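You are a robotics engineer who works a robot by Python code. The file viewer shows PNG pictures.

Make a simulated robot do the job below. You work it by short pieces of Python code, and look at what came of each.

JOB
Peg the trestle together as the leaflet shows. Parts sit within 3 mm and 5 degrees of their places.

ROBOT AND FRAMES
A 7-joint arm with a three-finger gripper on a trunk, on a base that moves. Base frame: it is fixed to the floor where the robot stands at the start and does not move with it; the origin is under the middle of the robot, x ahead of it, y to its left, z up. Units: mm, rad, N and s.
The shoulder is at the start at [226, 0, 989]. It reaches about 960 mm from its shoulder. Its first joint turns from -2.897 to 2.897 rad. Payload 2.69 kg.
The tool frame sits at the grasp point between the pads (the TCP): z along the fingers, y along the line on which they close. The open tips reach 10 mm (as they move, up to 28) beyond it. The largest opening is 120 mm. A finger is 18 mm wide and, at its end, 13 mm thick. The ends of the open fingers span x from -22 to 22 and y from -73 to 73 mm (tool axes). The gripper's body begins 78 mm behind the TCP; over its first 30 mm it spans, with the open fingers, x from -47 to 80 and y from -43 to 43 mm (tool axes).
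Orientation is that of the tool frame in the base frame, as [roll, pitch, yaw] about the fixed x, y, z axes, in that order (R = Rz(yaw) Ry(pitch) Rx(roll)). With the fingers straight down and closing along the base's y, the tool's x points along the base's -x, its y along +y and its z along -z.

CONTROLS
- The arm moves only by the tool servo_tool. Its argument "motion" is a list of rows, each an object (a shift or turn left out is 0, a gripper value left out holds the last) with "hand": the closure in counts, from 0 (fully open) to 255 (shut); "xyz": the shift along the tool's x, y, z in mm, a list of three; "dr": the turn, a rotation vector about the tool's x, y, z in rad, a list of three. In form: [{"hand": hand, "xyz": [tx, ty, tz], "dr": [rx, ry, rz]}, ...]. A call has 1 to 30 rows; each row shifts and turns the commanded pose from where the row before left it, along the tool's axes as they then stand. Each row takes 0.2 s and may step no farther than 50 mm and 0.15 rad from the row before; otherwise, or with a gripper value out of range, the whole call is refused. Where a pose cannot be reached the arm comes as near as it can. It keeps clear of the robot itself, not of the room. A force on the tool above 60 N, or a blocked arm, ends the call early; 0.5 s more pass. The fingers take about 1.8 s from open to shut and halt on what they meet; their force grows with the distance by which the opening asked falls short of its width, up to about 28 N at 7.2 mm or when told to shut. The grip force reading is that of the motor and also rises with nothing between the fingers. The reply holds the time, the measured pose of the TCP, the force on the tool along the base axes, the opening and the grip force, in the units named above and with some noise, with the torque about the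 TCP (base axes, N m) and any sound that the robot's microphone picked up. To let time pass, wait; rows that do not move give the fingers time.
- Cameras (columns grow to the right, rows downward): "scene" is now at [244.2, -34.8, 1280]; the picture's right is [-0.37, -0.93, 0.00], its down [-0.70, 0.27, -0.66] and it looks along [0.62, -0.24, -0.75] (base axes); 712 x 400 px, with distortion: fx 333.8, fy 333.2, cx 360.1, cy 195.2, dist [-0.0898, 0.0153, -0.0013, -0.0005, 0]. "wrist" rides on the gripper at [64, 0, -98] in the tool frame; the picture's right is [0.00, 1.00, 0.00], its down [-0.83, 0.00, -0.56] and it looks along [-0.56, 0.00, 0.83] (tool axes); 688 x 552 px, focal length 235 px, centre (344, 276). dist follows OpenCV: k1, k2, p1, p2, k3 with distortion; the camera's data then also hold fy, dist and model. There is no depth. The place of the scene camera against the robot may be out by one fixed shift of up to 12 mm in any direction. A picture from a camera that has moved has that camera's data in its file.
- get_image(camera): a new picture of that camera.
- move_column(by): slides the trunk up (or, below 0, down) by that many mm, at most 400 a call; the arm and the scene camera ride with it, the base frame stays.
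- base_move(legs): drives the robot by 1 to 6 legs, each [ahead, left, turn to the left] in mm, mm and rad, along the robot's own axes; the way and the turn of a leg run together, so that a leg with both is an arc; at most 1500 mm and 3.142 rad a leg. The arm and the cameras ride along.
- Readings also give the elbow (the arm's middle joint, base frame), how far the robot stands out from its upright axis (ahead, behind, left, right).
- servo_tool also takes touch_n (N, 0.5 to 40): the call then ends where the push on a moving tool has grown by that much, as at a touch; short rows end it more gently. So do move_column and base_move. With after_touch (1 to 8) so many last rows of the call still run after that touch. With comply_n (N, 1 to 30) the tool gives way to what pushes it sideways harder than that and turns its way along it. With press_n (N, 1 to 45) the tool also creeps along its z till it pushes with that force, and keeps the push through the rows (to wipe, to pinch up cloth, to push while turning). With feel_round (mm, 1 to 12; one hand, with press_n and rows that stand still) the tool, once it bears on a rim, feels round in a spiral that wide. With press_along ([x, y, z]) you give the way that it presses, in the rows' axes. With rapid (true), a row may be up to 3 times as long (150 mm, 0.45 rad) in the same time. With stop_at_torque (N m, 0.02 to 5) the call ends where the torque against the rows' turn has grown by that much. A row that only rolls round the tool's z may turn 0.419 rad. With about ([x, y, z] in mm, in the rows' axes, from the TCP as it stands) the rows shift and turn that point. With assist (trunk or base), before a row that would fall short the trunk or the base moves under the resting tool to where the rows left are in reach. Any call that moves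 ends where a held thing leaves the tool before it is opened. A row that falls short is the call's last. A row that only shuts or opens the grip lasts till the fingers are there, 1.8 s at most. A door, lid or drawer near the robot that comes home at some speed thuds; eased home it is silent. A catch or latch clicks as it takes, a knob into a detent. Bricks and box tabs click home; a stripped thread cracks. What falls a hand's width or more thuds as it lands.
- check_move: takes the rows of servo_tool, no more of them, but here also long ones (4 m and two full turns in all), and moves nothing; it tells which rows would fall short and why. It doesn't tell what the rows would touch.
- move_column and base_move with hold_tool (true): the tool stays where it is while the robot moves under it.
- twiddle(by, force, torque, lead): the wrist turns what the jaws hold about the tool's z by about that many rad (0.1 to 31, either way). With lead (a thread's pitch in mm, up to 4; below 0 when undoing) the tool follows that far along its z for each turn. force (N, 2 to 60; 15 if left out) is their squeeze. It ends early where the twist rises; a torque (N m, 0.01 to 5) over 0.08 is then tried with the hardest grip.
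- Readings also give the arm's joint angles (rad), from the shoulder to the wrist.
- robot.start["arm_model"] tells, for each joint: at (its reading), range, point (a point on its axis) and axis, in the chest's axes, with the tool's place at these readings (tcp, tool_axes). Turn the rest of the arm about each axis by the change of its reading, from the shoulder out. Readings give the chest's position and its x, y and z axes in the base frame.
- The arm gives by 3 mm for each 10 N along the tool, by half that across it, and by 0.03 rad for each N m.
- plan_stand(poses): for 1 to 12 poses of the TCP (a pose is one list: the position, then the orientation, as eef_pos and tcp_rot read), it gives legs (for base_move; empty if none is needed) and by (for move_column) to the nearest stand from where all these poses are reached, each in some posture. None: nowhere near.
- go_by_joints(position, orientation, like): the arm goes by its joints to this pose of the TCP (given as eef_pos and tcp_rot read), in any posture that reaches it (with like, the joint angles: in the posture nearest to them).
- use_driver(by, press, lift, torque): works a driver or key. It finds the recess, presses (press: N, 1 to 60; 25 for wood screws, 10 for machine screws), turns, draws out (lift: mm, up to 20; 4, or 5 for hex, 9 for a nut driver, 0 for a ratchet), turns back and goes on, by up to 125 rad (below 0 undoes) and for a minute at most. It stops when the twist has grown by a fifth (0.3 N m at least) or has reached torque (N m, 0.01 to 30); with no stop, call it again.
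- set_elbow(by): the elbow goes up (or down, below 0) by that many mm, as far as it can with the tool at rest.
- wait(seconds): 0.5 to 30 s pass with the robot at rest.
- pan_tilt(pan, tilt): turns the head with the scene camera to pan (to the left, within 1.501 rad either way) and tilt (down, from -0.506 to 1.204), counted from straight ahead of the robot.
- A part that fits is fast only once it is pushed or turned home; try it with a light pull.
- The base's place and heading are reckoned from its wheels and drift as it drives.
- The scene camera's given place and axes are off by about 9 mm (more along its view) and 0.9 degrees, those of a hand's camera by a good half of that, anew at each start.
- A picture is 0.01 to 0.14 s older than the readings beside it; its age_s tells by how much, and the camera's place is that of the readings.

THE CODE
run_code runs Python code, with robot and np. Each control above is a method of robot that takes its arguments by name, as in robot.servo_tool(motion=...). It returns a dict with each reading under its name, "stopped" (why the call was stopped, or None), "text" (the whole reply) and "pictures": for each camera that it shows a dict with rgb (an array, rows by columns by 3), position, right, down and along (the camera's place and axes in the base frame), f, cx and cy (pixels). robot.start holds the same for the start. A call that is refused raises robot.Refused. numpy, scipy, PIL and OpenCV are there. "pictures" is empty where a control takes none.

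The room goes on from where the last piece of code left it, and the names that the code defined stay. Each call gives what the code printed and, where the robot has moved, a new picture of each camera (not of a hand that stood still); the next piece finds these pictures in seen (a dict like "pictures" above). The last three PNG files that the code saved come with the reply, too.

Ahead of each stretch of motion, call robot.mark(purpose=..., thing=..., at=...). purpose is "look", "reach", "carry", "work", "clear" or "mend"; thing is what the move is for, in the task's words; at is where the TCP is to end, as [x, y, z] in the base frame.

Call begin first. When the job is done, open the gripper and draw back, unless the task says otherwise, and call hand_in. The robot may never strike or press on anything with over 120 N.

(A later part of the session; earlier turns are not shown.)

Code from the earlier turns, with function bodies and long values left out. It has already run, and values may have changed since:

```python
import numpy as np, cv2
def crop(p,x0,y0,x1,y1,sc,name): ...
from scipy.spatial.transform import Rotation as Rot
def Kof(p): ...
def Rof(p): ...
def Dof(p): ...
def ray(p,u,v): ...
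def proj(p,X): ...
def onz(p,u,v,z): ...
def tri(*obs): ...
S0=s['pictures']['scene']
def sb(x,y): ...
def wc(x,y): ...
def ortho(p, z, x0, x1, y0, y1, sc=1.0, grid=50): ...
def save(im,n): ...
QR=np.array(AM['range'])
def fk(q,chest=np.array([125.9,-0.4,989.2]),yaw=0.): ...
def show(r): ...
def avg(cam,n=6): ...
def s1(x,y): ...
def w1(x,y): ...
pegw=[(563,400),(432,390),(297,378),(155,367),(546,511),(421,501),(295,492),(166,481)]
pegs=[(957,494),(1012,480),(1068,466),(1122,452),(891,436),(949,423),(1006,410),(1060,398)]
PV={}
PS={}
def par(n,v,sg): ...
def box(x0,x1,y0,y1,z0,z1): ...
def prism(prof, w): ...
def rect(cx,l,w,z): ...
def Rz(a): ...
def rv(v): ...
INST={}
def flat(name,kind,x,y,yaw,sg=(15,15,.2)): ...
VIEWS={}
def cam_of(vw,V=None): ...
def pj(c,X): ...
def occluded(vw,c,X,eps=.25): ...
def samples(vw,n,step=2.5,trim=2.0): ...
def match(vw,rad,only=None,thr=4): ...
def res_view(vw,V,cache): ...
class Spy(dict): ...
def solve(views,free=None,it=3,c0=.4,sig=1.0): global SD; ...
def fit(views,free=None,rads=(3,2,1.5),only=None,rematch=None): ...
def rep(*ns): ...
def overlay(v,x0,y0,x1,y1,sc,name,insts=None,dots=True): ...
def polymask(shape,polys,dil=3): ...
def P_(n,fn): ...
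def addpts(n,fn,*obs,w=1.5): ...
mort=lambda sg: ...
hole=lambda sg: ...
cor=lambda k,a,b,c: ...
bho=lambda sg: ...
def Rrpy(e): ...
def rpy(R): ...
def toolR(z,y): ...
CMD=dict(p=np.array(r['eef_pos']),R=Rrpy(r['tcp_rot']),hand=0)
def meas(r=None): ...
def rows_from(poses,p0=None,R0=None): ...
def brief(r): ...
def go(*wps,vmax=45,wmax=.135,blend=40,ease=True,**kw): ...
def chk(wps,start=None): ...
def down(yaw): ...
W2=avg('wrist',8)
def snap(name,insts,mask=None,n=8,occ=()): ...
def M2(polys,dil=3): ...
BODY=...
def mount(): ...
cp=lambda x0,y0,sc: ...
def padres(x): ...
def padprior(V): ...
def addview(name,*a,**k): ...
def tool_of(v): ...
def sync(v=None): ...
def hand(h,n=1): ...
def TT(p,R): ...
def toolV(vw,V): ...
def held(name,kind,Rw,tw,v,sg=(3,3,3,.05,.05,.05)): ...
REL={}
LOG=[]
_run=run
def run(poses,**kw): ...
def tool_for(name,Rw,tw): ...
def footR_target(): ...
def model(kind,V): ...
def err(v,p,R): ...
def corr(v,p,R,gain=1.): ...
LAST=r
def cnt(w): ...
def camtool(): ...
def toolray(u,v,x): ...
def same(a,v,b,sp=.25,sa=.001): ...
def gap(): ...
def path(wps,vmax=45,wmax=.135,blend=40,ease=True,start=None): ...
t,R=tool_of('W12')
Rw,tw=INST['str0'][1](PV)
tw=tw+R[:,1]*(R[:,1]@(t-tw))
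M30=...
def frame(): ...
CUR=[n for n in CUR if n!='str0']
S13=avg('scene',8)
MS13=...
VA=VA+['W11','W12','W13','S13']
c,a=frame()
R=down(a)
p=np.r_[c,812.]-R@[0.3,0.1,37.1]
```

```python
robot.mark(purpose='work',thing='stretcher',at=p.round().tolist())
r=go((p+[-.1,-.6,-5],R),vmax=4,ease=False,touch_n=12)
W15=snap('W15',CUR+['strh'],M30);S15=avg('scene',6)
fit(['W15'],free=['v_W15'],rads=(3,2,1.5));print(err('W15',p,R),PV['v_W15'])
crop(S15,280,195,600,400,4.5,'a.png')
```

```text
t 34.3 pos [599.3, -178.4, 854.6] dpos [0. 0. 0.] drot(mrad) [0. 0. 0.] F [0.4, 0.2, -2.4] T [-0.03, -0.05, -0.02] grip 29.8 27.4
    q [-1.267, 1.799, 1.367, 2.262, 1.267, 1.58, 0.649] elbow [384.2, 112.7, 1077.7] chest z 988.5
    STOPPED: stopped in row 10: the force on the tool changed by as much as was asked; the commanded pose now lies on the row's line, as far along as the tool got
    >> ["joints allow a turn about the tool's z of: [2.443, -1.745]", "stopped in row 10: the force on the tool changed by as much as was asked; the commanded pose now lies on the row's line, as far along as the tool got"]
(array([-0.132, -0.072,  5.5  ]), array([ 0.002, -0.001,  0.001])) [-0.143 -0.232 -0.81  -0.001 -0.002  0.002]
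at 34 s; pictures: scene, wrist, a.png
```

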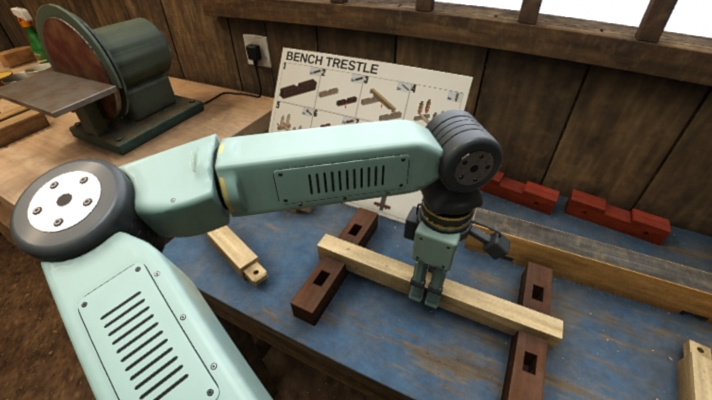

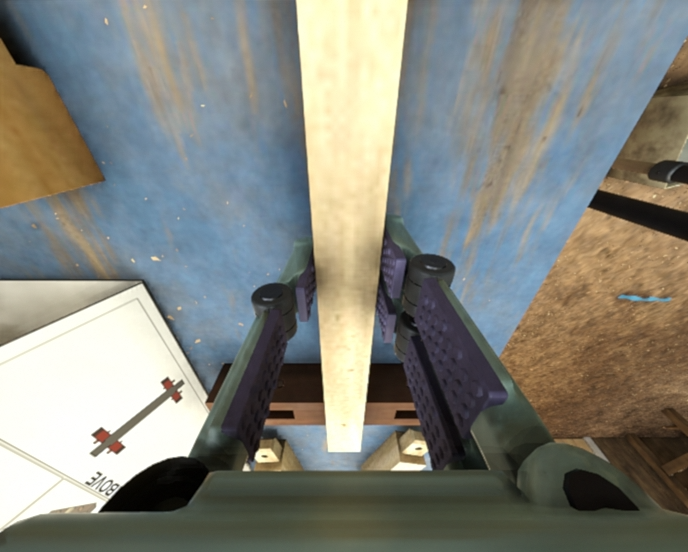

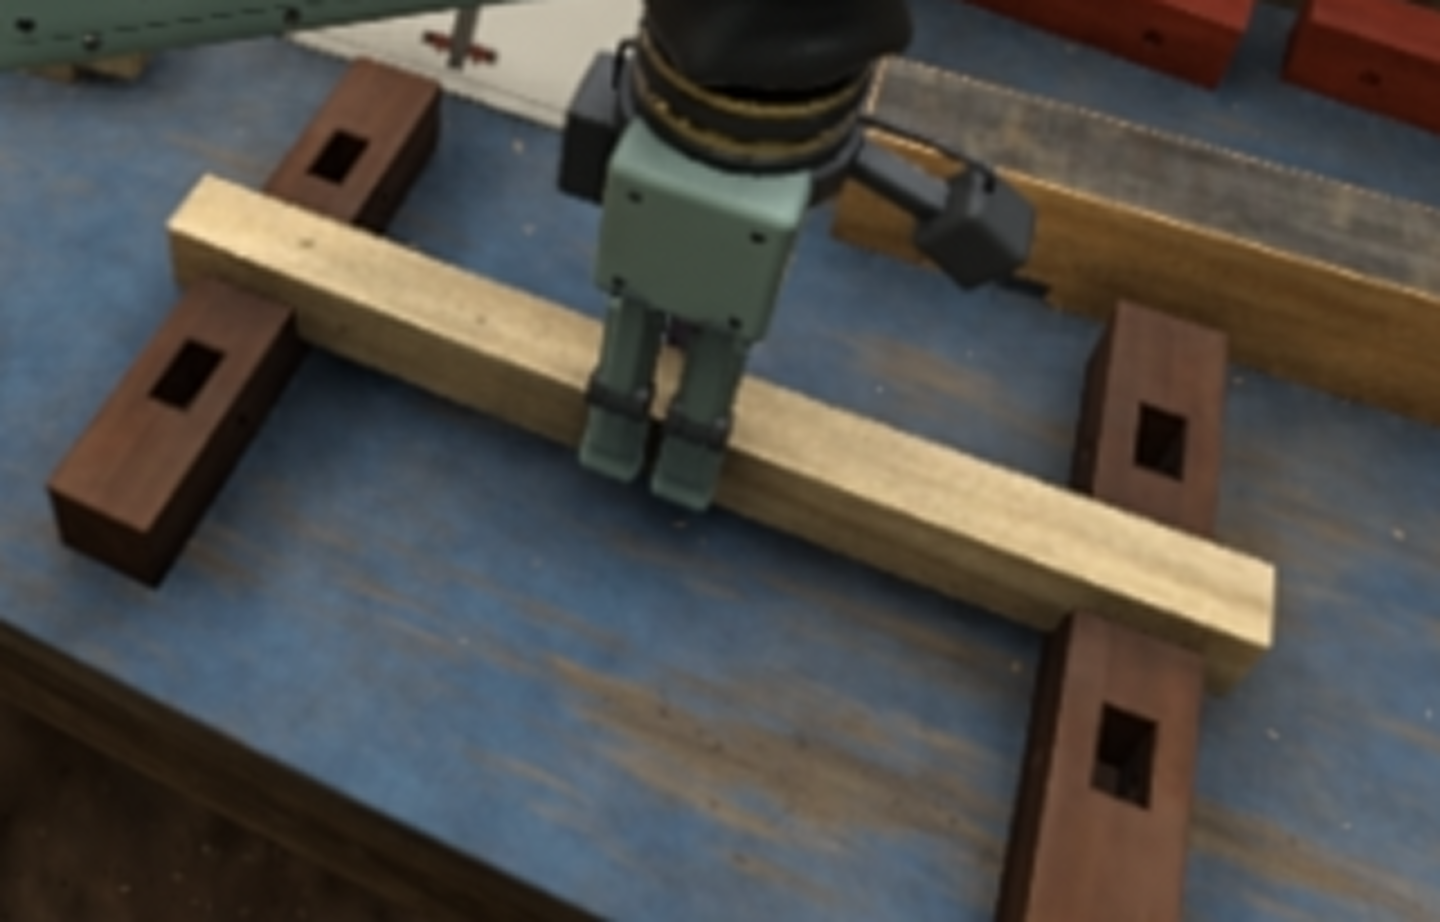

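```python
def online(start,poses,pm):
    P=[start[0]]+[q[0] for q in poses];Rs=[start[1]]+[q[1] for q in poses];best=None
    for i in range(len(P)-1):
        d=P[i+1]-P[i];L2=d@d
        if L2<1e-9: continue
        a=np.clip((pm-P[i])@d/L2,-3 if i==0 else 0,1);X=P[i]+a*d;e=np.linalg.norm(X-pm)
        if best is None or e<best[0]: best=(e,X,Rs[i]@rv(max(a,0)*Rot.from_matrix(Rs[i].T@Rs[i+1]).as_rotvec()))
    return best[1],best[2]
def run(poses,**kw):
    p0=(CMD['p'].copy(),CMD['R'].copy(),np.array(LAST['joint angles']))
    r=_run(poses,**kw)
    if r['stopped'] and "row's line" in r['stopped']: CMD['p'],CMD['R']=online(p0,poses,meas(r)[0])
    LOG.append(dict(start=p0,poses=poses,cmd=(CMD['p'].copy(),CMD['R'].copy()),r=r,kw=kw));return r
CMD['p'],CMD['R']=online(LOG[-1]['start'],LOG[-1]['poses'],tool_of('W15')[0]);print(CMD['p'])
r=go((np.r_[CMD['p'][:2],846],None),vmax=3,ease=False)
if r['contact_force'][2]<20: r=go((CMD['p']+[0,0,-3],None),vmax=2,ease=False)
W16=snap('W16',CUR,M30);S16=avg('scene',6)
crop(S16,280,195,600,400,4.5,'a.png')
```

```text
[ 599.898 -177.485  854.606]
t 35.1 pos [598.7, -177.5, 849.4] dpos [-1.2 -0.   3.4] drot(mrad) [-5.9  1.2 -1.4] F [-0.1, 0.9, 4.7] T [-0.23, 0.12, -0.09] grip 29.8 28.5
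    q [-1.269, 1.789, 1.382, 2.264, 1.281, 1.569, 0.653] elbow [382.1, 113.8, 1075.7] chest z 988.7
    >> ["joints allow a turn about the tool's z of: [2.443, -1.92]"]
t 35.7 pos [598.7, -177.5, 849.4] dpos [-1.2 -0.   6.4] drot(mrad) [-3.9  1.  -1.4] F [-1.0, 0.3, 9.9] T [-0.16, 0.18, -0.03] grip 29.8 27.7
    q [-1.267, 1.789, 1.384, 2.264, 1.281, 1.569, 0.653] elbow [382.1, 114.5, 1070.2] chest z 988.8
    >> ["joints allow a turn about the tool's z of: [2.443, -1.92]"]
at 36 s; pictures: scene, wrist, a.png
```

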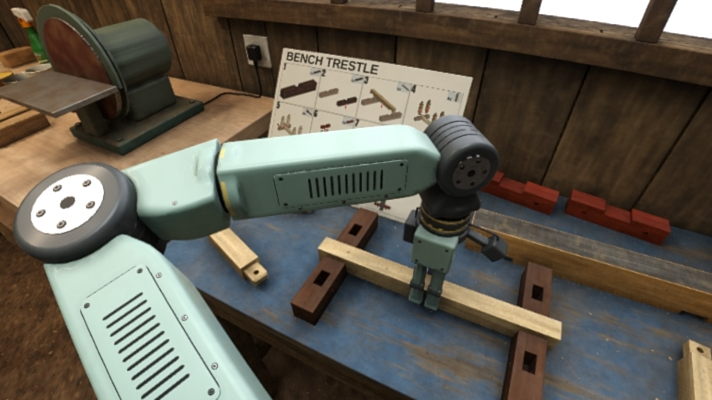

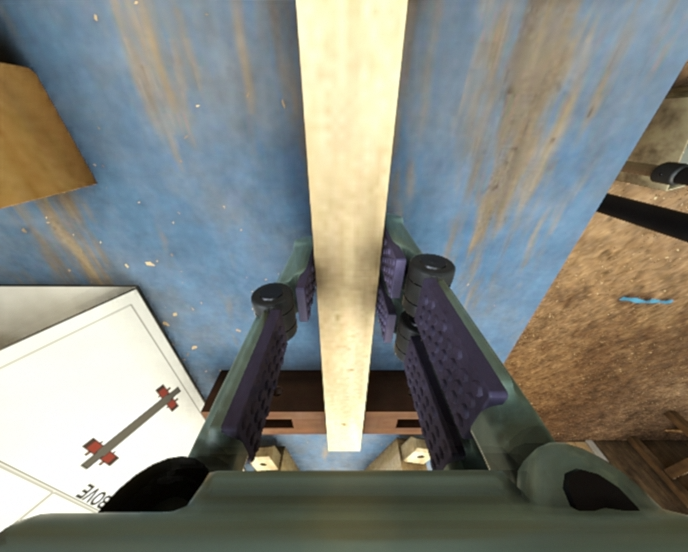

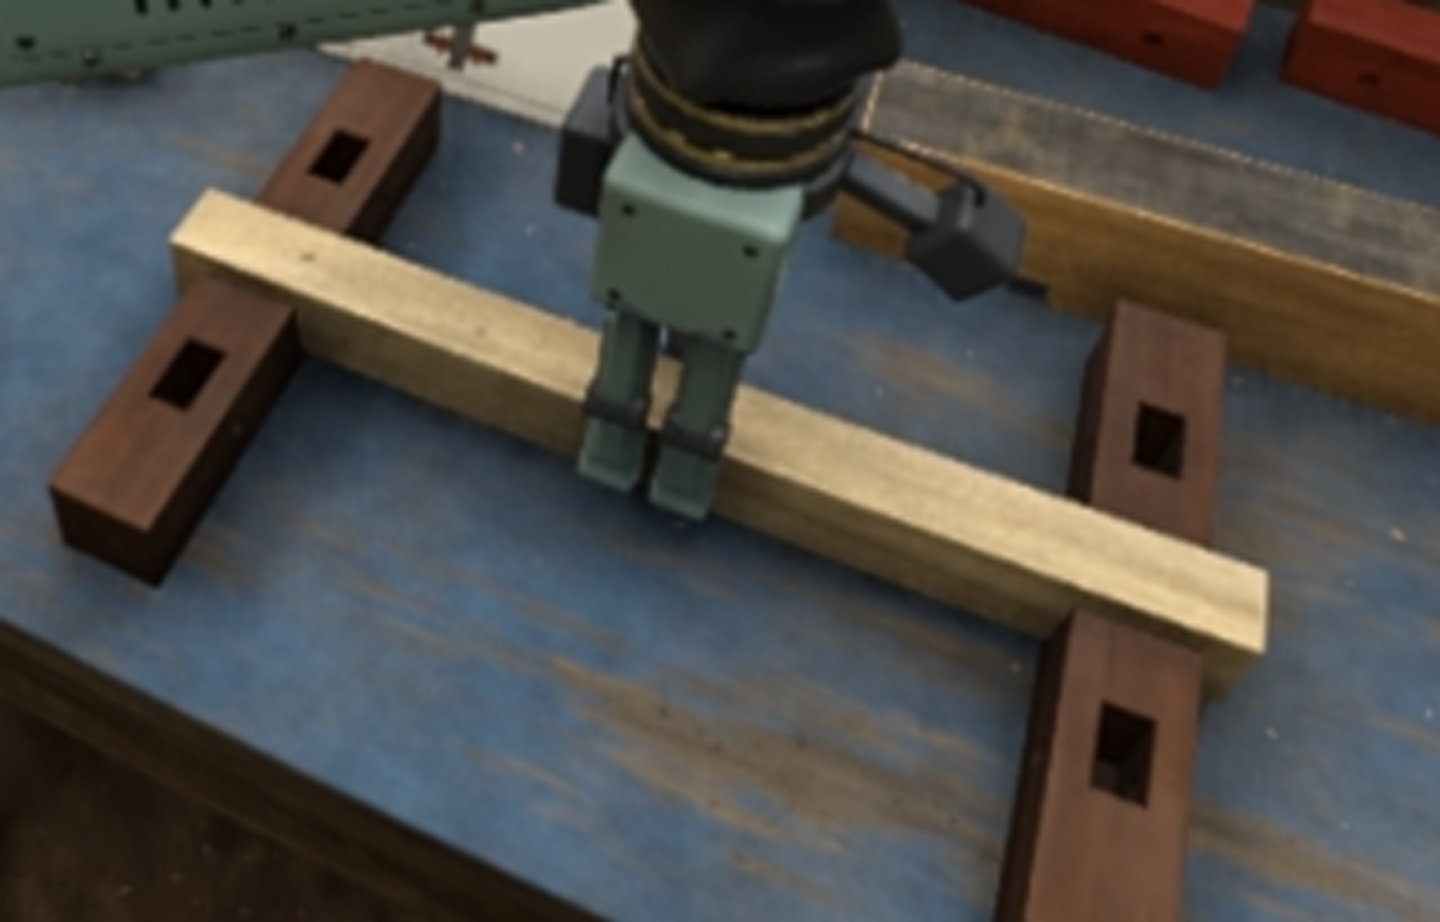

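```python
def chest_of(r): return np.array(r['chest position'])
def jac(q,ch):
    p,R,pts,ax=fk(q,ch);return p,R,np.vstack([np.cross(ax,p-pts).T,ax.T]),pts
def ikstep(q,p,R,ch,W=np.ones(7),n=8):
    q=q.copy()
    for i in range(n):
        pc,Rc,J,_=jac(q,ch);e=np.r_[(p-pc)/1000,Rot.from_matrix(R@Rc.T).as_rotvec()];J=J.copy();J[:3]/=1000
        free=np.ones(7,bool)
        for k in range(3):
            Jw=J*(free/W);dq=(free/W)*(Jw.T@np.linalg.solve(Jw@Jw.T+1e-6*np.eye(6),e))
            bad=((q+dq>QR[:,1])&(dq>0)&(q>QR[:,1]-1e-6))|((q+dq<QR[:,0])&(dq<0)&(q<QR[:,0]+1e-6))
            if not bad.any(): break
            free&=~bad
        q=np.clip(q+dq,QR[:,0],QR[:,1])
        if np.abs(e).max()<1e-5: break
    return q,np.abs(e).max()
def simulate(poses,q=None,ch=None,sub=2,start=None):
    q=np.array(LAST['joint angles'] if q is None else q,float);ch=chest_of(LAST) if ch is None else ch
    p0,R0=start if start is not None else fk(q,ch)[:2];out=[]
    for w in poses:
        for a in np.arange(1,sub+1)/sub:
            q,e=ikstep(q,p0+a*(w[0]-p0),R0@rv(a*Rot.from_matrix(R0.T@w[1]).as_rotvec()),ch)
        p0,R0=w[0],w[1];out.append((q.copy(),e))
    return out
for L in LOG:
    if len(L['poses'])>3:
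        o=simulate(L['poses'],L['start'][2],chest_of(L['r']));print(L['start'][2],'\n  sim',o[-1][0],'\n  got',np.array(L['r']['joint angles']),fk(o[-1][0],chest_of(L['r']))[2][3],L['r']['elbow'])
```

```text
[-0.387  1.73   1.445  2.073  1.368  1.604  1.403] 
  sim [-0.744  1.758  1.111  2.119  1.153  1.843  1.763] 
  got [-0.789  1.841  1.157  2.122  1.112  1.756  1.805] [ 523.822    2.97  1070.864] [509.0, 6.6, 1101.2]
[-0.789  1.841  1.157  2.122  1.112  1.756  1.805] 
  sim [-0.793  1.731  1.367  2.24   1.317  1.628  1.771] 
  got [-0.798  1.723  1.365  2.232  1.319  1.632  1.78 ] [ 517.578   16.96  1052.856] [518.5, 18.6, 1048.6]
[-0.785  1.772  1.281  2.197  1.237  1.682  1.78 ] 
  sim [-0.114  1.948  1.644  1.015  1.211  1.708  0.757] 
  got [-0.124  1.941  1.63   1.023  1.222  1.716  0.754] [ 581.745 -207.961 1118.849] [582.7, -208.0, 1117.8]
[-0.124  1.941  1.63   1.023  1.222  1.716  0.754] 
  sim [-0.162  1.812  1.701  1.155  1.298  1.551  0.693] 
  got [-0.166  1.808  1.698  1.155  1.3    1.555  0.695] [ 596.081 -189.302 1069.937] [597.0, -188.1, 1066.5]
[-0.166  1.808  1.698  1.157  1.302  1.553  0.693] 
  sim [-1.28   1.873  1.265  2.202  1.142  1.622  0.691] 
  got [-1.278  1.85   1.25   2.206  1.154  1.648  0.677] [ 374.115  105.27  1106.084] [374.4, 105.4, 1096.5]
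[-1.278  1.85   1.25   2.206  1.154  1.648  0.677] 
  sim [-1.268  1.826  1.309  2.233  1.209  1.613  0.666] 
  got [-1.276  1.824  1.306  2.236  1.21   1.613  0.663] [ 380.103  108.87  1088.332] [381.2, 109.0, 1086.7]
[-1.276  1.824  1.306  2.236  1.21   1.613  0.663] 
  sim [-1.263  1.787  1.393  2.268  1.292  1.565  0.649] 
  got [-1.267  1.799  1.367  2.262  1.267  1.58   0.649] [ 383.567  112.198 1071.834] [384.2, 112.7, 1077.7]
at 36 s; pictures: none, as the robot has not moved
```

```python
c1=cam_of(VIEWS['S1']);c0=cam_of(VIEWS['S0']);cw1=cam_of(VIEWS['W1']);cw10=cam_of(VIEWS['W10'])
la=cp(255,40,6)
BL=onz(c1,*la(38,818),800);BR=onz(c1,*la(1055,1150),800);print(BL,BR,np.linalg.norm(BL-BR))
e=(BL-BR)/np.linalg.norm(BL-BR)
def onplane(c,u,v,P0,n): o,d=ray(c,u,v);return o+d*((P0-o)@n)/(d@n)
TR=onplane(c1,*la(1306,223),BR,e);TL=onplane(c1,*la(169,45),BL,e);print(TL,TR)
print('wall',onz(cw10,225,281,800),onz(cw10,160,80,800),onz(cw10,137,0,800),onz(c1,*la(1180,762),800))
sbk=[onz(cw1,*w1(*q)[1:],z) for q,z in[((272,518),800),((412,518),800)]];print('sand',sbk,tri((c0,*sb(818,385)[1:]),(cw1,*w1(408,570)[1:])),tri((c0,*sb(750,255)[1:]),(cw1,*w1(296,780)[1:])),tri((c0,*sb(690,268)[1:]),(cw1,*w1(420,778)[1:])))
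for a_,b_ in zip(pegs,pegw): print('peg',*tri((c0,*sb(*a_)[1:]),(cw1,*w1(*b_)[1:])))
print('side bench',tri((c0,75,106),(c1,270,110)),onz(c1,78,243,850))
rep('blk','block','leg3','leg4','leg')
```

```text
[799.865 268.826 800.   ] [ 757.614 -154.144  800.   ] 425.0749002261452
[ 951.432  253.686 1063.143] [ 901.324 -168.499 1065.352]
wall [ 979.699 -378.054  800.   ] [ 959.397 -566.617  800.   ] [ 953.002 -607.955  800.   ] [ 998.434 -159.979  800.   ]
sand [array([ 561.049, -723.763,  800.   ]), array([ 561.028, -672.57 ,  800.   ])] (array([ 563.103, -672.404,  827.485]), array([2.307, 2.307])) (array([ 665.38 , -720.071,  834.693]), array([0.79, 0.79])) (array([ 664.96 , -671.887,  835.665]), array([0.467, 0.467]))
peg [ 455.96  -621.925  867.291] [0.313 0.313]
peg [ 453.077 -657.063  866.628] [0.37 0.37]
peg [ 449.308 -692.82   866.631] [0.243 0.243]
peg [ 446.218 -730.157  865.997] [0.244 0.244]
peg [ 497.274 -625.831  865.804] [0.28 0.28]
peg [ 493.337 -661.819  865.987] [0.239 0.239]
peg [ 489.003 -697.37   867.006] [0.268 0.268]
peg [ 484.981 -733.332  867.089] [0.168 0.168]
side bench (array([832.437, 231.066, 974.377]), array([8.683, 8.683])) [453.863 431.374 850.   ]
blk [470.4535, -677.8667, 1.4698] +- 
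block [140.4754, 72.0661, 29.5194] +- 
leg3 [545.3071, -564.0637, -0.2479] +- 
leg4 [826.944, -735.5195, -0.1866] +- 
leg [130.1756, 36.1611, 34.8102, 29.9908, 28.3017, 15.2526] +-
at 36 s; pictures: none, as the robot has not moved
```

```python
# refit the joined base frame
flat('footL2','foot',*PV['footL'],sg=(1,1,.01));flat('footR2','foot',*PV['footR'],sg=(1,1,.01))
c,a=frame();par('str2',[c[0],c[1],a,812,0],[1,1,.01,3,.02])
INST['str2']=('str',lambda V,vw=None:(Rz(V['str2'][2])@rv([0,V['str2'][4],0]),V['str2'][[0,1,3]]))
CUR=[n for n in CUR if n not in('footL','footR')]+['footL2','footR2','str2']
MS16=polymask((400,712),[[(0,200),(45,160),(105,165),(215,138),(400,122),(425,125),(445,112),(480,120),(500,150),(495,185),(478,205),(480,225),(512,240),(508,268),(470,245),(455,245),(440,315),(405,305),(412,240),(400,235),(405,205),(418,200),(415,192),(300,215),(230,220),(165,240),(160,260),(280,400),(0,400)]])
addview('S16',S16,'scene',CUR,None,MS16);VIEWS['W16']['insts']=list(CUR)
print(fit(['S16','W16'],free=['v_S16','v_W16','footL2','footR2','str2'],rads=(2.5,1.5,1.5)));rep('footL2','footR2','str2')

# ---------- clearance model
def obst(insts,extra=()):
    O=[]
    for n in insts:
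        kind,f=INST[n];R,t=f(PV,None)
        for b in model(kind,PV)[1]: O.append((n,R,t,b))
    ey=e;ez=(TR-BR);ez=ez-ey*(ez@ey);L=np.linalg.norm(ez);ez/=L;ex=np.cross(ey,ez)
    O.append(('leaflet',np.array([ex,ey,ez]).T,BR,box(-2,2,0,426,0,L)))
    O.append(('leaflet',Rz(-.1),BR,box(40,200,0,426,0,70)));O.append(('leaflet',Rz(-.1),BR,box(140,200,0,426,0,265)))
    O.append(('wall',Rz(-.105),np.array([980,-378,0.]),box(0,200,-2000,2000,0,1150)));O.append(('wall',Rz(-.105),np.array([980,-378,0.]),box(-45,200,-2000,2000,1100,2000)))
    O.append(('table',Rz(-.105),np.array([385,-765,0.]),box(0,570,0,1110,740,800)))
    O.append(('sidebench',Rz(-.105),np.array([430,400,0.]),box(0,600,0,900,700,880)))
    O.append(('sand',np.eye(3),np.zeros(3),box(560,668,-725,-670,800,836)))
    O.append(('pegs',Rz(1.47),np.array([471,-678,800.]),box(-62,62,-28,28,0,68)))
    return O+list(extra)
def gridpts(b,st=9):
    ax=[np.linspace(b[0][i],b[1][i],max(2,int(np.ceil((b[1][i]-b[0][i])/st))+1)) for i in range(3)]
    G=np.stack(np.meshgrid(*ax,indexing='ij'),-1);m=np.ones(G.shape[:3],bool);m[1:-1,1:-1,1:-1]=False;return G[m]
def ztip(w): return 28-18*(max(w-25,0)/95)**2.6
def handpts(w):
    h=w/2;z=ztip(w);F=[]
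    for sg,x in((1,22),(-1,9)):
        F.append(gridpts(box(-x,x,*sorted([sg*h,sg*(h+13)]),z-46,z),7));F.append(gridpts(box(-x-1,x+1,*sorted([sg*(h+2),sg*(h+20)]),z-61,z-44),9))
        for a_ in(.33,.66): y=(h+11)*(1-a_)+32*a_;F.append(gridpts(box(-x,x,*sorted([sg*(y-9),sg*(y+9)]),*( [(z-52)*(1-a_)-85*a_-5,(z-52)*(1-a_)-85*a_+5])),10))
    B=[gridpts(box(-47,47,-43,43,-140,-78),12),gridpts(box(50,100,-18,18,-135,-82),10),gridpts(box(-68,-40,-25,25,-185,-125),12),gridpts(box(40,75,-12,12,-165,-130),12)]
    return np.vstack(F),np.vstack(B)
def armsph(q,ch):
    p,R,pts,ax=fk(q,ch);S=[]
    sh,el,wr=pts[1],pts[3],pts[5];eo=el+ax[3]*((sh-el)@ax[3])
    for a_ in np.linspace(.25,1,7): S.append([*(sh+a_*(eo-sh)),62,0])
    for o_ in(-25,25): S.append([*(eo+ax[3]*o_),66,0])
    for a_ in np.linspace(0,1,9): S.append([*(eo+a_*(wr-eo)),52,1])
    for o_ in(-15,15): S.append([*(wr+ax[5]*o_),56,2])
    for d in(35,70,85): S.append([*(wr+R[:,2]*d),50,2])
    return np.array(S)
def bdist(O,X,rad=0):
    best=(1e9,None,None)
    for n,R,t,b in O:
        Y=(X-t)@R;d=np.maximum(b[0]-Y,Y-b[1]);dd=np.linalg.norm(np.maximum(d,0),axis=1)+np.minimum(d.max(1),0)-rad;i=dd.argmin()
        if dd[i]<best[0]: best=(round(float(dd[i]),1),n,i)
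    return best
def heldpts(kind,Rr,tr): return np.vstack([gridpts(b,8) for b in model(kind,PV)[1]])@Rr.T+tr
def clear(poses,O,q=None,ch=None,hp=None,w=None,qs=None,pr=True,start=None):
    ch=chest_of(LAST) if ch is None else ch
    o=qs if qs is not None else simulate(poses,q,ch,start=start);res={}
    for i,(ps,(qq,er)) in enumerate(zip(poses,o)):
        ww=w if w is not None else 120*(1-ps[2]/255);F,B=handpts(ww);S=armsph(qq,ch)
        c_={'fing':bdist(O,F@ps[1].T+ps[0])[:2],'body':bdist(O,B@ps[1].T+ps[0])[:2],'arm':bdist(O,S[:,:3],S[:,3])[:2]}
        if hp is not None: c_['held']=bdist(O,hp@ps[1].T+ps[0])[:2]
        m=np.minimum(qq-QR[:,0],QR[:,1]-qq);c_['jl']=(round(float(m.min()),2),'j%d'%(m.argmin()+1));c_['ikerr']=(-round(float(er),4),'')
        for k,v in c_.items():
            if k not in res or v[0]<res[k][0]: res[k]=(*v,i)
    dq=np.abs(np.diff([x[0] for x in o],axis=0)).max() if len(o)>1 else 0
    if pr: print('  n',len(poses),res,'maxdq',round(dq,2),'\n     q',o[-1][0],'elbow',fk(o[-1][0],ch)[2][3].round())
    return o[-1][0],res
def family(p,R,ch,q0,n=40,st=.08):
    """postures along the self-motion through q0"""
    q,er=ikstep(q0,p,R,ch,n=60);out=[q] if er<1e-3 else []
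    if not out: return out
    for sg in(1,-1):
        qq=q.copy();prev=None
        for i in range(n):
            J=jac(qq,ch)[2].copy();J[:3]/=1000;v=np.linalg.svd(J)[2][-1]
            v=v*(np.sign(v@prev) if prev is not None else sg*np.sign(v[2]));prev=v
            qn=qq+st*v
            if (qn<QR[:,0]).any() or (qn>QR[:,1]).any(): break
            qq,er=ikstep(qn,p,R,ch,n=10)
            if er>1e-3: break
            out=out+[qq] if sg>0 else [qq]+out
    return out
Z=np.array([0,0,1.])
def tilted(d,phi):
    """tool pointing down and along d by phi from the vertical, camera toward d"""
    d=np.array([d[0],d[1],0.]);d/=np.linalg.norm(d);z=-np.cos(phi)*Z+np.sin(phi)*d;x=np.sin(phi)*Z+np.cos(phi)*d;return np.array([x,np.cross(z,x),z]).T
PHI=np.pi/4
def legpick(n,sg=1):
    x,y,a=PV[n];d=sg*np.array([np.cos(a),np.sin(a),0]);return np.array([x,y,838.5])-11*d,tilted(d,PHI),d
def mortise(f,sg):
    x,y,a=PV[f];return np.array([x+sg*60*np.cos(a),y+sg*60*np.sin(a),PV['zt'][0]+PV['foot'][2]]),a
def legplace(f,sg,side):
    m,a=mortise(f,sg);o=side*np.array([-np.sin(a),np.cos(a),0]);return m+76*Z+20.5*o,tilted(o,PHI-np.pi/2),o
def placed_leg(name,f,sg):
    m,a=mortise(f,sg);R=np.array([Z,[np.cos(a),np.sin(a),0],np.cross(Z,[np.cos(a),np.sin(a),0])]).T
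    INST[name]=('leg',lambda V,vw=None:(R,m+65*Z))
for nm,f,sg in[('pRF','footR2',1),('pRN','footR2',-1),('pLF','footL2',1),('pLN','footL2',-1)]: placed_leg(nm,f,sg)
ch=chest_of(LAST)+[0,0,45]
for nm,(p_,R_,_),q0 in[('leg4',legpick('leg4'),[.3,2,1,1,1,1,-2]),('RF',legplace('footR2',1,-1),[0,2,1,1.5,1,1.8,.5]),('leg3',legpick('leg3'),[0,2,1,2,1,1,-2]),('RN',legplace('footR2',-1,-1),[0,2,1,1.5,1,1.8,.5]),('leg1',legpick('leg1'),[-1,2,1,1.5,1,1,-2]),('LF',legplace('footL2',1,1),[-1.5,2,1,1.5,1,1.8,-2]),('leg2',legpick('leg2'),[-1.5,2,1,2,1,1,-2]),('LN',legplace('footL2',-1,1),[-1.5,2,1,1.5,1,1.8,-2])]:
    F=family(p_,R_,ch,np.array(q0,float));print(nm,p_.round(),len(F))
    for q in F[::max(1,len(F)//6)]: print('    ',q,fk(q,ch)[2][3].round())
```

```text
{'S16': (866, 0.1), 'W16': (299, 0.2)}
footL2 [616.3267, -18.2554, -0.1005] +- [0.2662, 0.2495, 0.0022]
footR2 [583.794, -336.869, -0.1] +- [0.4075, 0.2252, 0.0021]
str2 [600.7687, -177.7684, 1.4705, 810.7176, -0.0035] +- [0.206, 0.4803, 0.0012, 0.3116, 0.002]
leg4 [ 816. -733.  838.] 31
     [ 0.382  1.196  1.037  1.167  2.859  1.513 -1.081] [ 550. -367.  919.]
     [ 0.318  1.336  1.29   1.167  2.639  1.454 -1.223] [ 568. -354.  960.]
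     [ 0.293  1.493  1.535  1.167  2.419  1.363 -1.355] [ 577. -349. 1007.]
     [ 0.307  1.654  1.781  1.167  2.203  1.244 -1.467] [ 576. -353. 1056.]
     [ 0.36   1.805  2.032  1.167  1.993  1.105 -1.555] [ 564. -366. 1102.]
     [ 0.45   1.933  2.293  1.167  1.788  0.959 -1.611] [ 543. -385. 1140.]
     [ 0.57   2.028  2.562  1.167  1.581  0.815 -1.632] [ 516. -409. 1166.]
RF [ 641. -363.  915.] 4
     [-0.177  2.038  1.832  1.817  1.284  2.006  0.172] [ 570. -188. 1188.]
     [-0.163  2.08   1.873  1.817  1.255  1.964  0.186] [ 564. -193. 1200.]
     [-0.147  2.121  1.915  1.817  1.227  1.923  0.201] [ 558. -198. 1212.]
     [-0.129  2.161  1.958  1.817  1.199  1.883  0.217] [ 552. -204. 1223.]
leg3 [ 535. -561.  838.] 16
     [-0.019  1.415  1.601  2.369  2.438  2.003 -1.897] [ 600. -240.  977.]
     [-0.014  1.511  1.639  2.369  2.369  1.939 -1.974] [ 604. -241. 1010.]
     [-0.005  1.609  1.679  2.369  2.305  1.868 -2.047] [ 604. -244. 1044.]
     [ 0.008  1.709  1.721  2.369  2.247  1.791 -2.114] [ 601. -249. 1078.]
     [ 0.026  1.809  1.766  2.369  2.195  1.71  -2.176] [ 594. -255. 1112.]
     [ 0.049  1.909  1.814  2.369  2.148  1.626 -2.235] [ 584. -262. 1145.]
     [ 0.078  2.007  1.867  2.369  2.105  1.539 -2.288] [ 571. -271. 1177.]
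     [ 0.115  2.103  1.925  2.369  2.068  1.451 -2.339] [ 554. -280. 1206.]
RN [ 522. -351.  915.] 3
     [-0.207  2.058  1.708  2.148  1.083  1.981 -0.173] [ 565. -180. 1198.]
     [-0.198  2.107  1.739  2.148  1.066  1.937 -0.148] [ 557. -184. 1213.]
     [-0.187  2.156  1.772  2.148  1.048  1.894 -0.122] [ 549. -189. 1227.]
leg1 [727. 177. 838.] 24
     [-1.24   1.289  1.382  1.663  2.638  1.997 -1.706] [389. 106. 940.]
     [-1.258  1.438  1.522  1.663  2.45   1.912 -1.839] [387. 118. 988.]
     [-1.255  1.595  1.666  1.663  2.274  1.802 -1.956] [ 389.  120. 1039.]
     [-1.227  1.755  1.817  1.663  2.11   1.67  -2.051] [ 396.  112. 1091.]
     [-1.173  1.909  1.979  1.663  1.959  1.525 -2.124] [ 407.   94. 1140.]
     [-1.091  2.048  2.157  1.663  1.821  1.374 -2.174] [ 422.   67. 1182.]
LF [678.  -4. 915.] 28
     [-1.287  1.23   1.009  1.443  1.153  2.004 -1.82 ] [369. 112. 931.]
     [-1.356  1.363  1.198  1.443  1.01   1.872 -1.745] [351. 129. 972.]
     [-1.399  1.51   1.378  1.443  0.858  1.749 -1.652] [ 339.  137. 1019.]
     [-1.415  1.661  1.551  1.443  0.698  1.642 -1.543] [ 334.  137. 1067.]
     [-1.405  1.81   1.723  1.443  0.531  1.556 -1.421] [ 336.  129. 1114.]
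     [-1.369  1.951  1.899  1.443  0.36   1.494 -1.29 ] [ 344.  114. 1157.]
     [-1.307  2.077  2.084  1.443  0.19   1.456 -1.156] [ 358.   93. 1193.]
leg2 [565. 168. 838.] 27
     [-1.844  0.855  1.326  2.351  2.842  1.915 -1.012] [202.  65. 804.]
     [-1.888  1.038  1.43   2.351  2.708  1.848 -1.195] [179.  97. 855.]
     [-1.909  1.233  1.521  2.351  2.585  1.755 -1.372] [164. 121. 916.]
     [-1.91   1.437  1.606  2.351  2.478  1.638 -1.54 ] [158. 137. 985.]
     [-1.894  1.645  1.693  2.351  2.391  1.502 -1.699] [ 163.  141. 1056.]
     [-1.858  1.852  1.788  2.351  2.325  1.353 -1.849] [ 178.  132. 1126.]
     [-1.798  2.052  1.897  2.351  2.28   1.199 -1.994] [ 203.  112. 1190.]
LN [559.   8. 915.] 23
     [-1.63   1.2    1.108  1.771  1.004  2.003 -1.861] [255. 131. 918.]
     [-1.683  1.321  1.233  1.771  0.926  1.895 -1.78 ] [237. 142. 956.]
     [-1.721  1.45   1.349  1.771  0.84   1.791 -1.692] [224. 148. 998.]
     [-1.743  1.583  1.461  1.771  0.746  1.695 -1.596] [ 217.  149. 1042.]
     [-1.751  1.716  1.569  1.771  0.645  1.61  -1.493] [ 215.  146. 1086.]
     [-1.744  1.847  1.678  1.771  0.538  1.537 -1.385] [ 219.  137. 1128.]
     [-1.722  1.972  1.789  1.771  0.427  1.477 -1.272] [ 228.  124. 1167.]
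     [-1.684  2.091  1.907  1.771  0.313  1.433 -1.156] [ 241.  109. 1203.]
at 36 s; pictures: none, as the robot has not moved
```

```python
def legpick(n,sg=1,phi=PHI):
    x,y,a=PV[n];d=sg*np.array([np.cos(a),np.sin(a),0]);h=28*np.cos(phi)+22*np.sin(phi)+3.3
    return np.array([x,y,800+h])-16*np.sin(phi)*d,tilted(d,phi),d
def legplace(f,sg,side,phi=PHI):
    m,a=mortise(f,sg);o=side*np.array([-np.sin(a),np.cos(a),0]);h=28*np.cos(phi)+22*np.sin(phi)+3.3
    return m+(65+16*np.sin(phi))*Z+(h-18)*o,tilted(o,phi-np.pi/2),o
for ch in(chest_of(LAST),chest_of(LAST)+[0,0,45]):
  print(ch)
  for nm,(p_,R_,_),q0 in[('RF in',legplace('footR2',1,1),[-1,2,1,2,0,1,-2]),('RN in',legplace('footR2',-1,1),[-1,2,1,2,0,1,-2]),('RF out55',legplace('footR2',1,-1,.96),[0,2,1,1.5,1,1.8,.5]),('RN out55',legplace('footR2',-1,-1,.96),[0,2,1,1.5,1,1.8,.5]),('leg3 55',legpick('leg3',1,.96),[0,2,1,2,2,1,-2])]:
    F=family(p_,R_,ch,np.array(q0,float));print(nm,p_.round(),len(F))
    for q in F[::max(1,len(F)//4)]+F[-1:]: print('    ',q,fk(q,ch)[2][3].round())
crop(W2,0,90,210,230,7,'a.png');crop(S0,575,135,680,210,12,'b.png')
```

```text
[ 143.8 -211.3  988.8]
RF in [ 646. -322.  915.] 34
     [-0.647  0.878  0.599  2.057  1.44   1.983 -2.669] [492. -49. 781.]
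     [-0.929  1.112  0.956  2.057  1.257  1.66  -2.594] [466.  37. 848.]
     [-1.104  1.44   1.233  2.057  1.02   1.325 -2.44 ] [435.  94. 954.]
     [-1.186  1.788  1.447  2.057  0.708  1.052 -2.191] [ 408.  101. 1071.]
     [-1.196  2.1    1.633  2.057  0.332  0.895 -1.863] [ 391.   66. 1169.]
     [-1.193  2.136  1.657  2.057  0.282  0.884 -1.818] [ 389.   60. 1179.]
RN in [ 526. -310.  915.] 35
     [-0.791  0.77   0.586  2.421  1.248  2.003 -2.916] [449. -32. 751.]
     [-1.114  1.009  0.924  2.421  1.152  1.681 -2.786] [408.  60. 815.]
     [-1.33   1.354  1.159  2.42   0.987  1.332 -2.596] [360. 125. 925.]
     [-1.458  1.723  1.313  2.42   0.732  1.033 -2.321] [ 318.  137. 1052.]
     [-1.53   2.057  1.42   2.42   0.39   0.85  -1.964] [ 291.  103. 1162.]
     [-1.543  2.133  1.442  2.42   0.295  0.824 -1.867] [ 287.   90. 1185.]
RF out55 [ 642. -362.  917.] 3
     [-0.319  2.054  1.624  1.835  1.243  2.     0.225] [ 558. -144. 1154.]
     [-0.316  2.1    1.661  1.835  1.214  1.957  0.242] [ 552. -148. 1168.]
     [-0.31   2.145  1.699  1.835  1.186  1.915  0.26 ] [ 545. -152. 1181.]
     [-0.31   2.145  1.699  1.835  1.186  1.915  0.26 ] [ 545. -152. 1181.]
RN out55 [ 522. -350.  917.] 3
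     [-0.371  2.048  1.459  2.168  1.042  2.001 -0.121] [ 553. -129. 1158.]
     [-0.377  2.1    1.483  2.168  1.026  1.956 -0.092] [ 544. -130. 1173.]
     [-0.381  2.151  1.508  2.168  1.009  1.912 -0.063] [ 535. -132. 1188.]
     [-0.381  2.151  1.508  2.168  1.009  1.912 -0.063] [ 535. -132. 1188.]
leg3 55 [ 533. -561.  837.] 11
     [ 0.041  1.654  1.657  2.423  2.388  2.002 -2.075] [ 601. -261. 1016.]
     [ 0.051  1.751  1.695  2.423  2.322  1.933 -2.149] [ 597. -264. 1049.]
     [ 0.066  1.85   1.736  2.423  2.263  1.858 -2.219] [ 588. -269. 1082.]
     [ 0.086  1.949  1.781  2.423  2.209  1.779 -2.283] [ 577. -275. 1115.]
     [ 0.112  2.048  1.83   2.423  2.161  1.696 -2.343] [ 562. -281. 1146.]
     [ 0.145  2.145  1.884  2.423  2.118  1.611 -2.397] [ 544. -289. 1175.]
     [ 0.145  2.145  1.884  2.423  2.118  1.611 -2.397] [ 544. -289. 1175.]
[ 143.8 -211.3 1033.8]
RF in [ 646. -322.  915.] 37
     [-0.686  0.767  0.653  2.083  1.526  1.987 -2.58 ] [466. -57. 794.]
     [-0.99   1.046  1.06   2.082  1.322  1.624 -2.526] [445.  40. 868.]
     [-1.144  1.437  1.359  2.082  1.051  1.237 -2.369] [423. 100. 993.]
     [-1.182  1.826  1.589  2.082  0.684  0.937 -2.084] [ 409.   98. 1124.]
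     [-1.138  2.149  1.799  2.082  0.24   0.79  -1.701] [ 403.   52. 1224.]
     [-1.138  2.149  1.799  2.082  0.24   0.79  -1.701] [ 403.   52. 1224.]
RN in [ 526. -310.  915.] 36
     [-0.933  0.663  0.758  2.451  1.347  1.989 -2.784] [407. -32. 766.]
     [-1.251  0.986  1.122  2.451  1.229  1.608 -2.671] [371.  72. 848.]
     [-1.411  1.418  1.348  2.451  1.027  1.194 -2.474] [335. 136. 987.]
     [-1.472  1.836  1.499  2.451  0.706  0.869 -2.156] [ 313.  130. 1131.]
     [-1.478  2.141  1.607  2.451  0.332  0.715 -1.784] [ 307.   88. 1227.]
RF out55 [ 642. -362.  917.] 6
     [-0.309  1.939  1.647  1.869  1.334  2.     0.168] [ 575. -142. 1161.]
     [-0.305  1.984  1.683  1.869  1.305  1.955  0.18 ] [ 570. -145. 1175.]
     [-0.298  2.03   1.719  1.869  1.276  1.911  0.194] [ 565. -149. 1189.]
     [-0.289  2.075  1.757  1.869  1.247  1.868  0.208] [ 559. -154. 1202.]
     [-0.279  2.119  1.795  1.869  1.218  1.826  0.224] [ 553. -159. 1215.]
     [-0.266  2.161  1.835  1.869  1.189  1.784  0.24 ] [ 546. -164. 1227.]
     [-0.266  2.161  1.835  1.869  1.189  1.784  0.24 ] [ 546. -164. 1227.]
RN out55 [ 522. -350.  917.] 5
     [-0.34   1.924  1.524  2.205  1.146  2.002 -0.191] [ 574. -132. 1160.]
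     [-0.342  1.976  1.549  2.205  1.129  1.955 -0.167] [ 567. -134. 1176.]
     [-0.342  2.027  1.575  2.205  1.111  1.908 -0.143] [ 560. -136. 1192.]
     [-0.341  2.079  1.602  2.205  1.093  1.863 -0.118] [ 553. -139. 1208.]
     [-0.338  2.13   1.629  2.205  1.074  1.817 -0.094] [ 544. -143. 1223.]
     [-0.338  2.13   1.629  2.205  1.074  1.817 -0.094] [ 544. -143. 1223.]
leg3 55 [ 533. -561.  837.] 14
     [ 0.047  1.556  1.769  2.406  2.534  2.004 -2.078] [ 602. -263. 1021.]
     [ 0.079  1.696  1.826  2.406  2.431  1.915 -2.201] [ 598. -274. 1070.]
     [ 0.122  1.838  1.892  2.406  2.341  1.814 -2.314] [ 587. -287. 1118.]
     [ 0.178  1.979  1.968  2.406  2.264  1.702 -2.416] [ 569. -303. 1164.]
     [ 0.25   2.113  2.058  2.406  2.2    1.585 -2.508] [ 543. -320. 1205.]
     [ 0.277  2.155  2.092  2.406  2.182  1.546 -2.536] [ 534. -326. 1218.]
at 36 s; pictures: a.png, b.png
```

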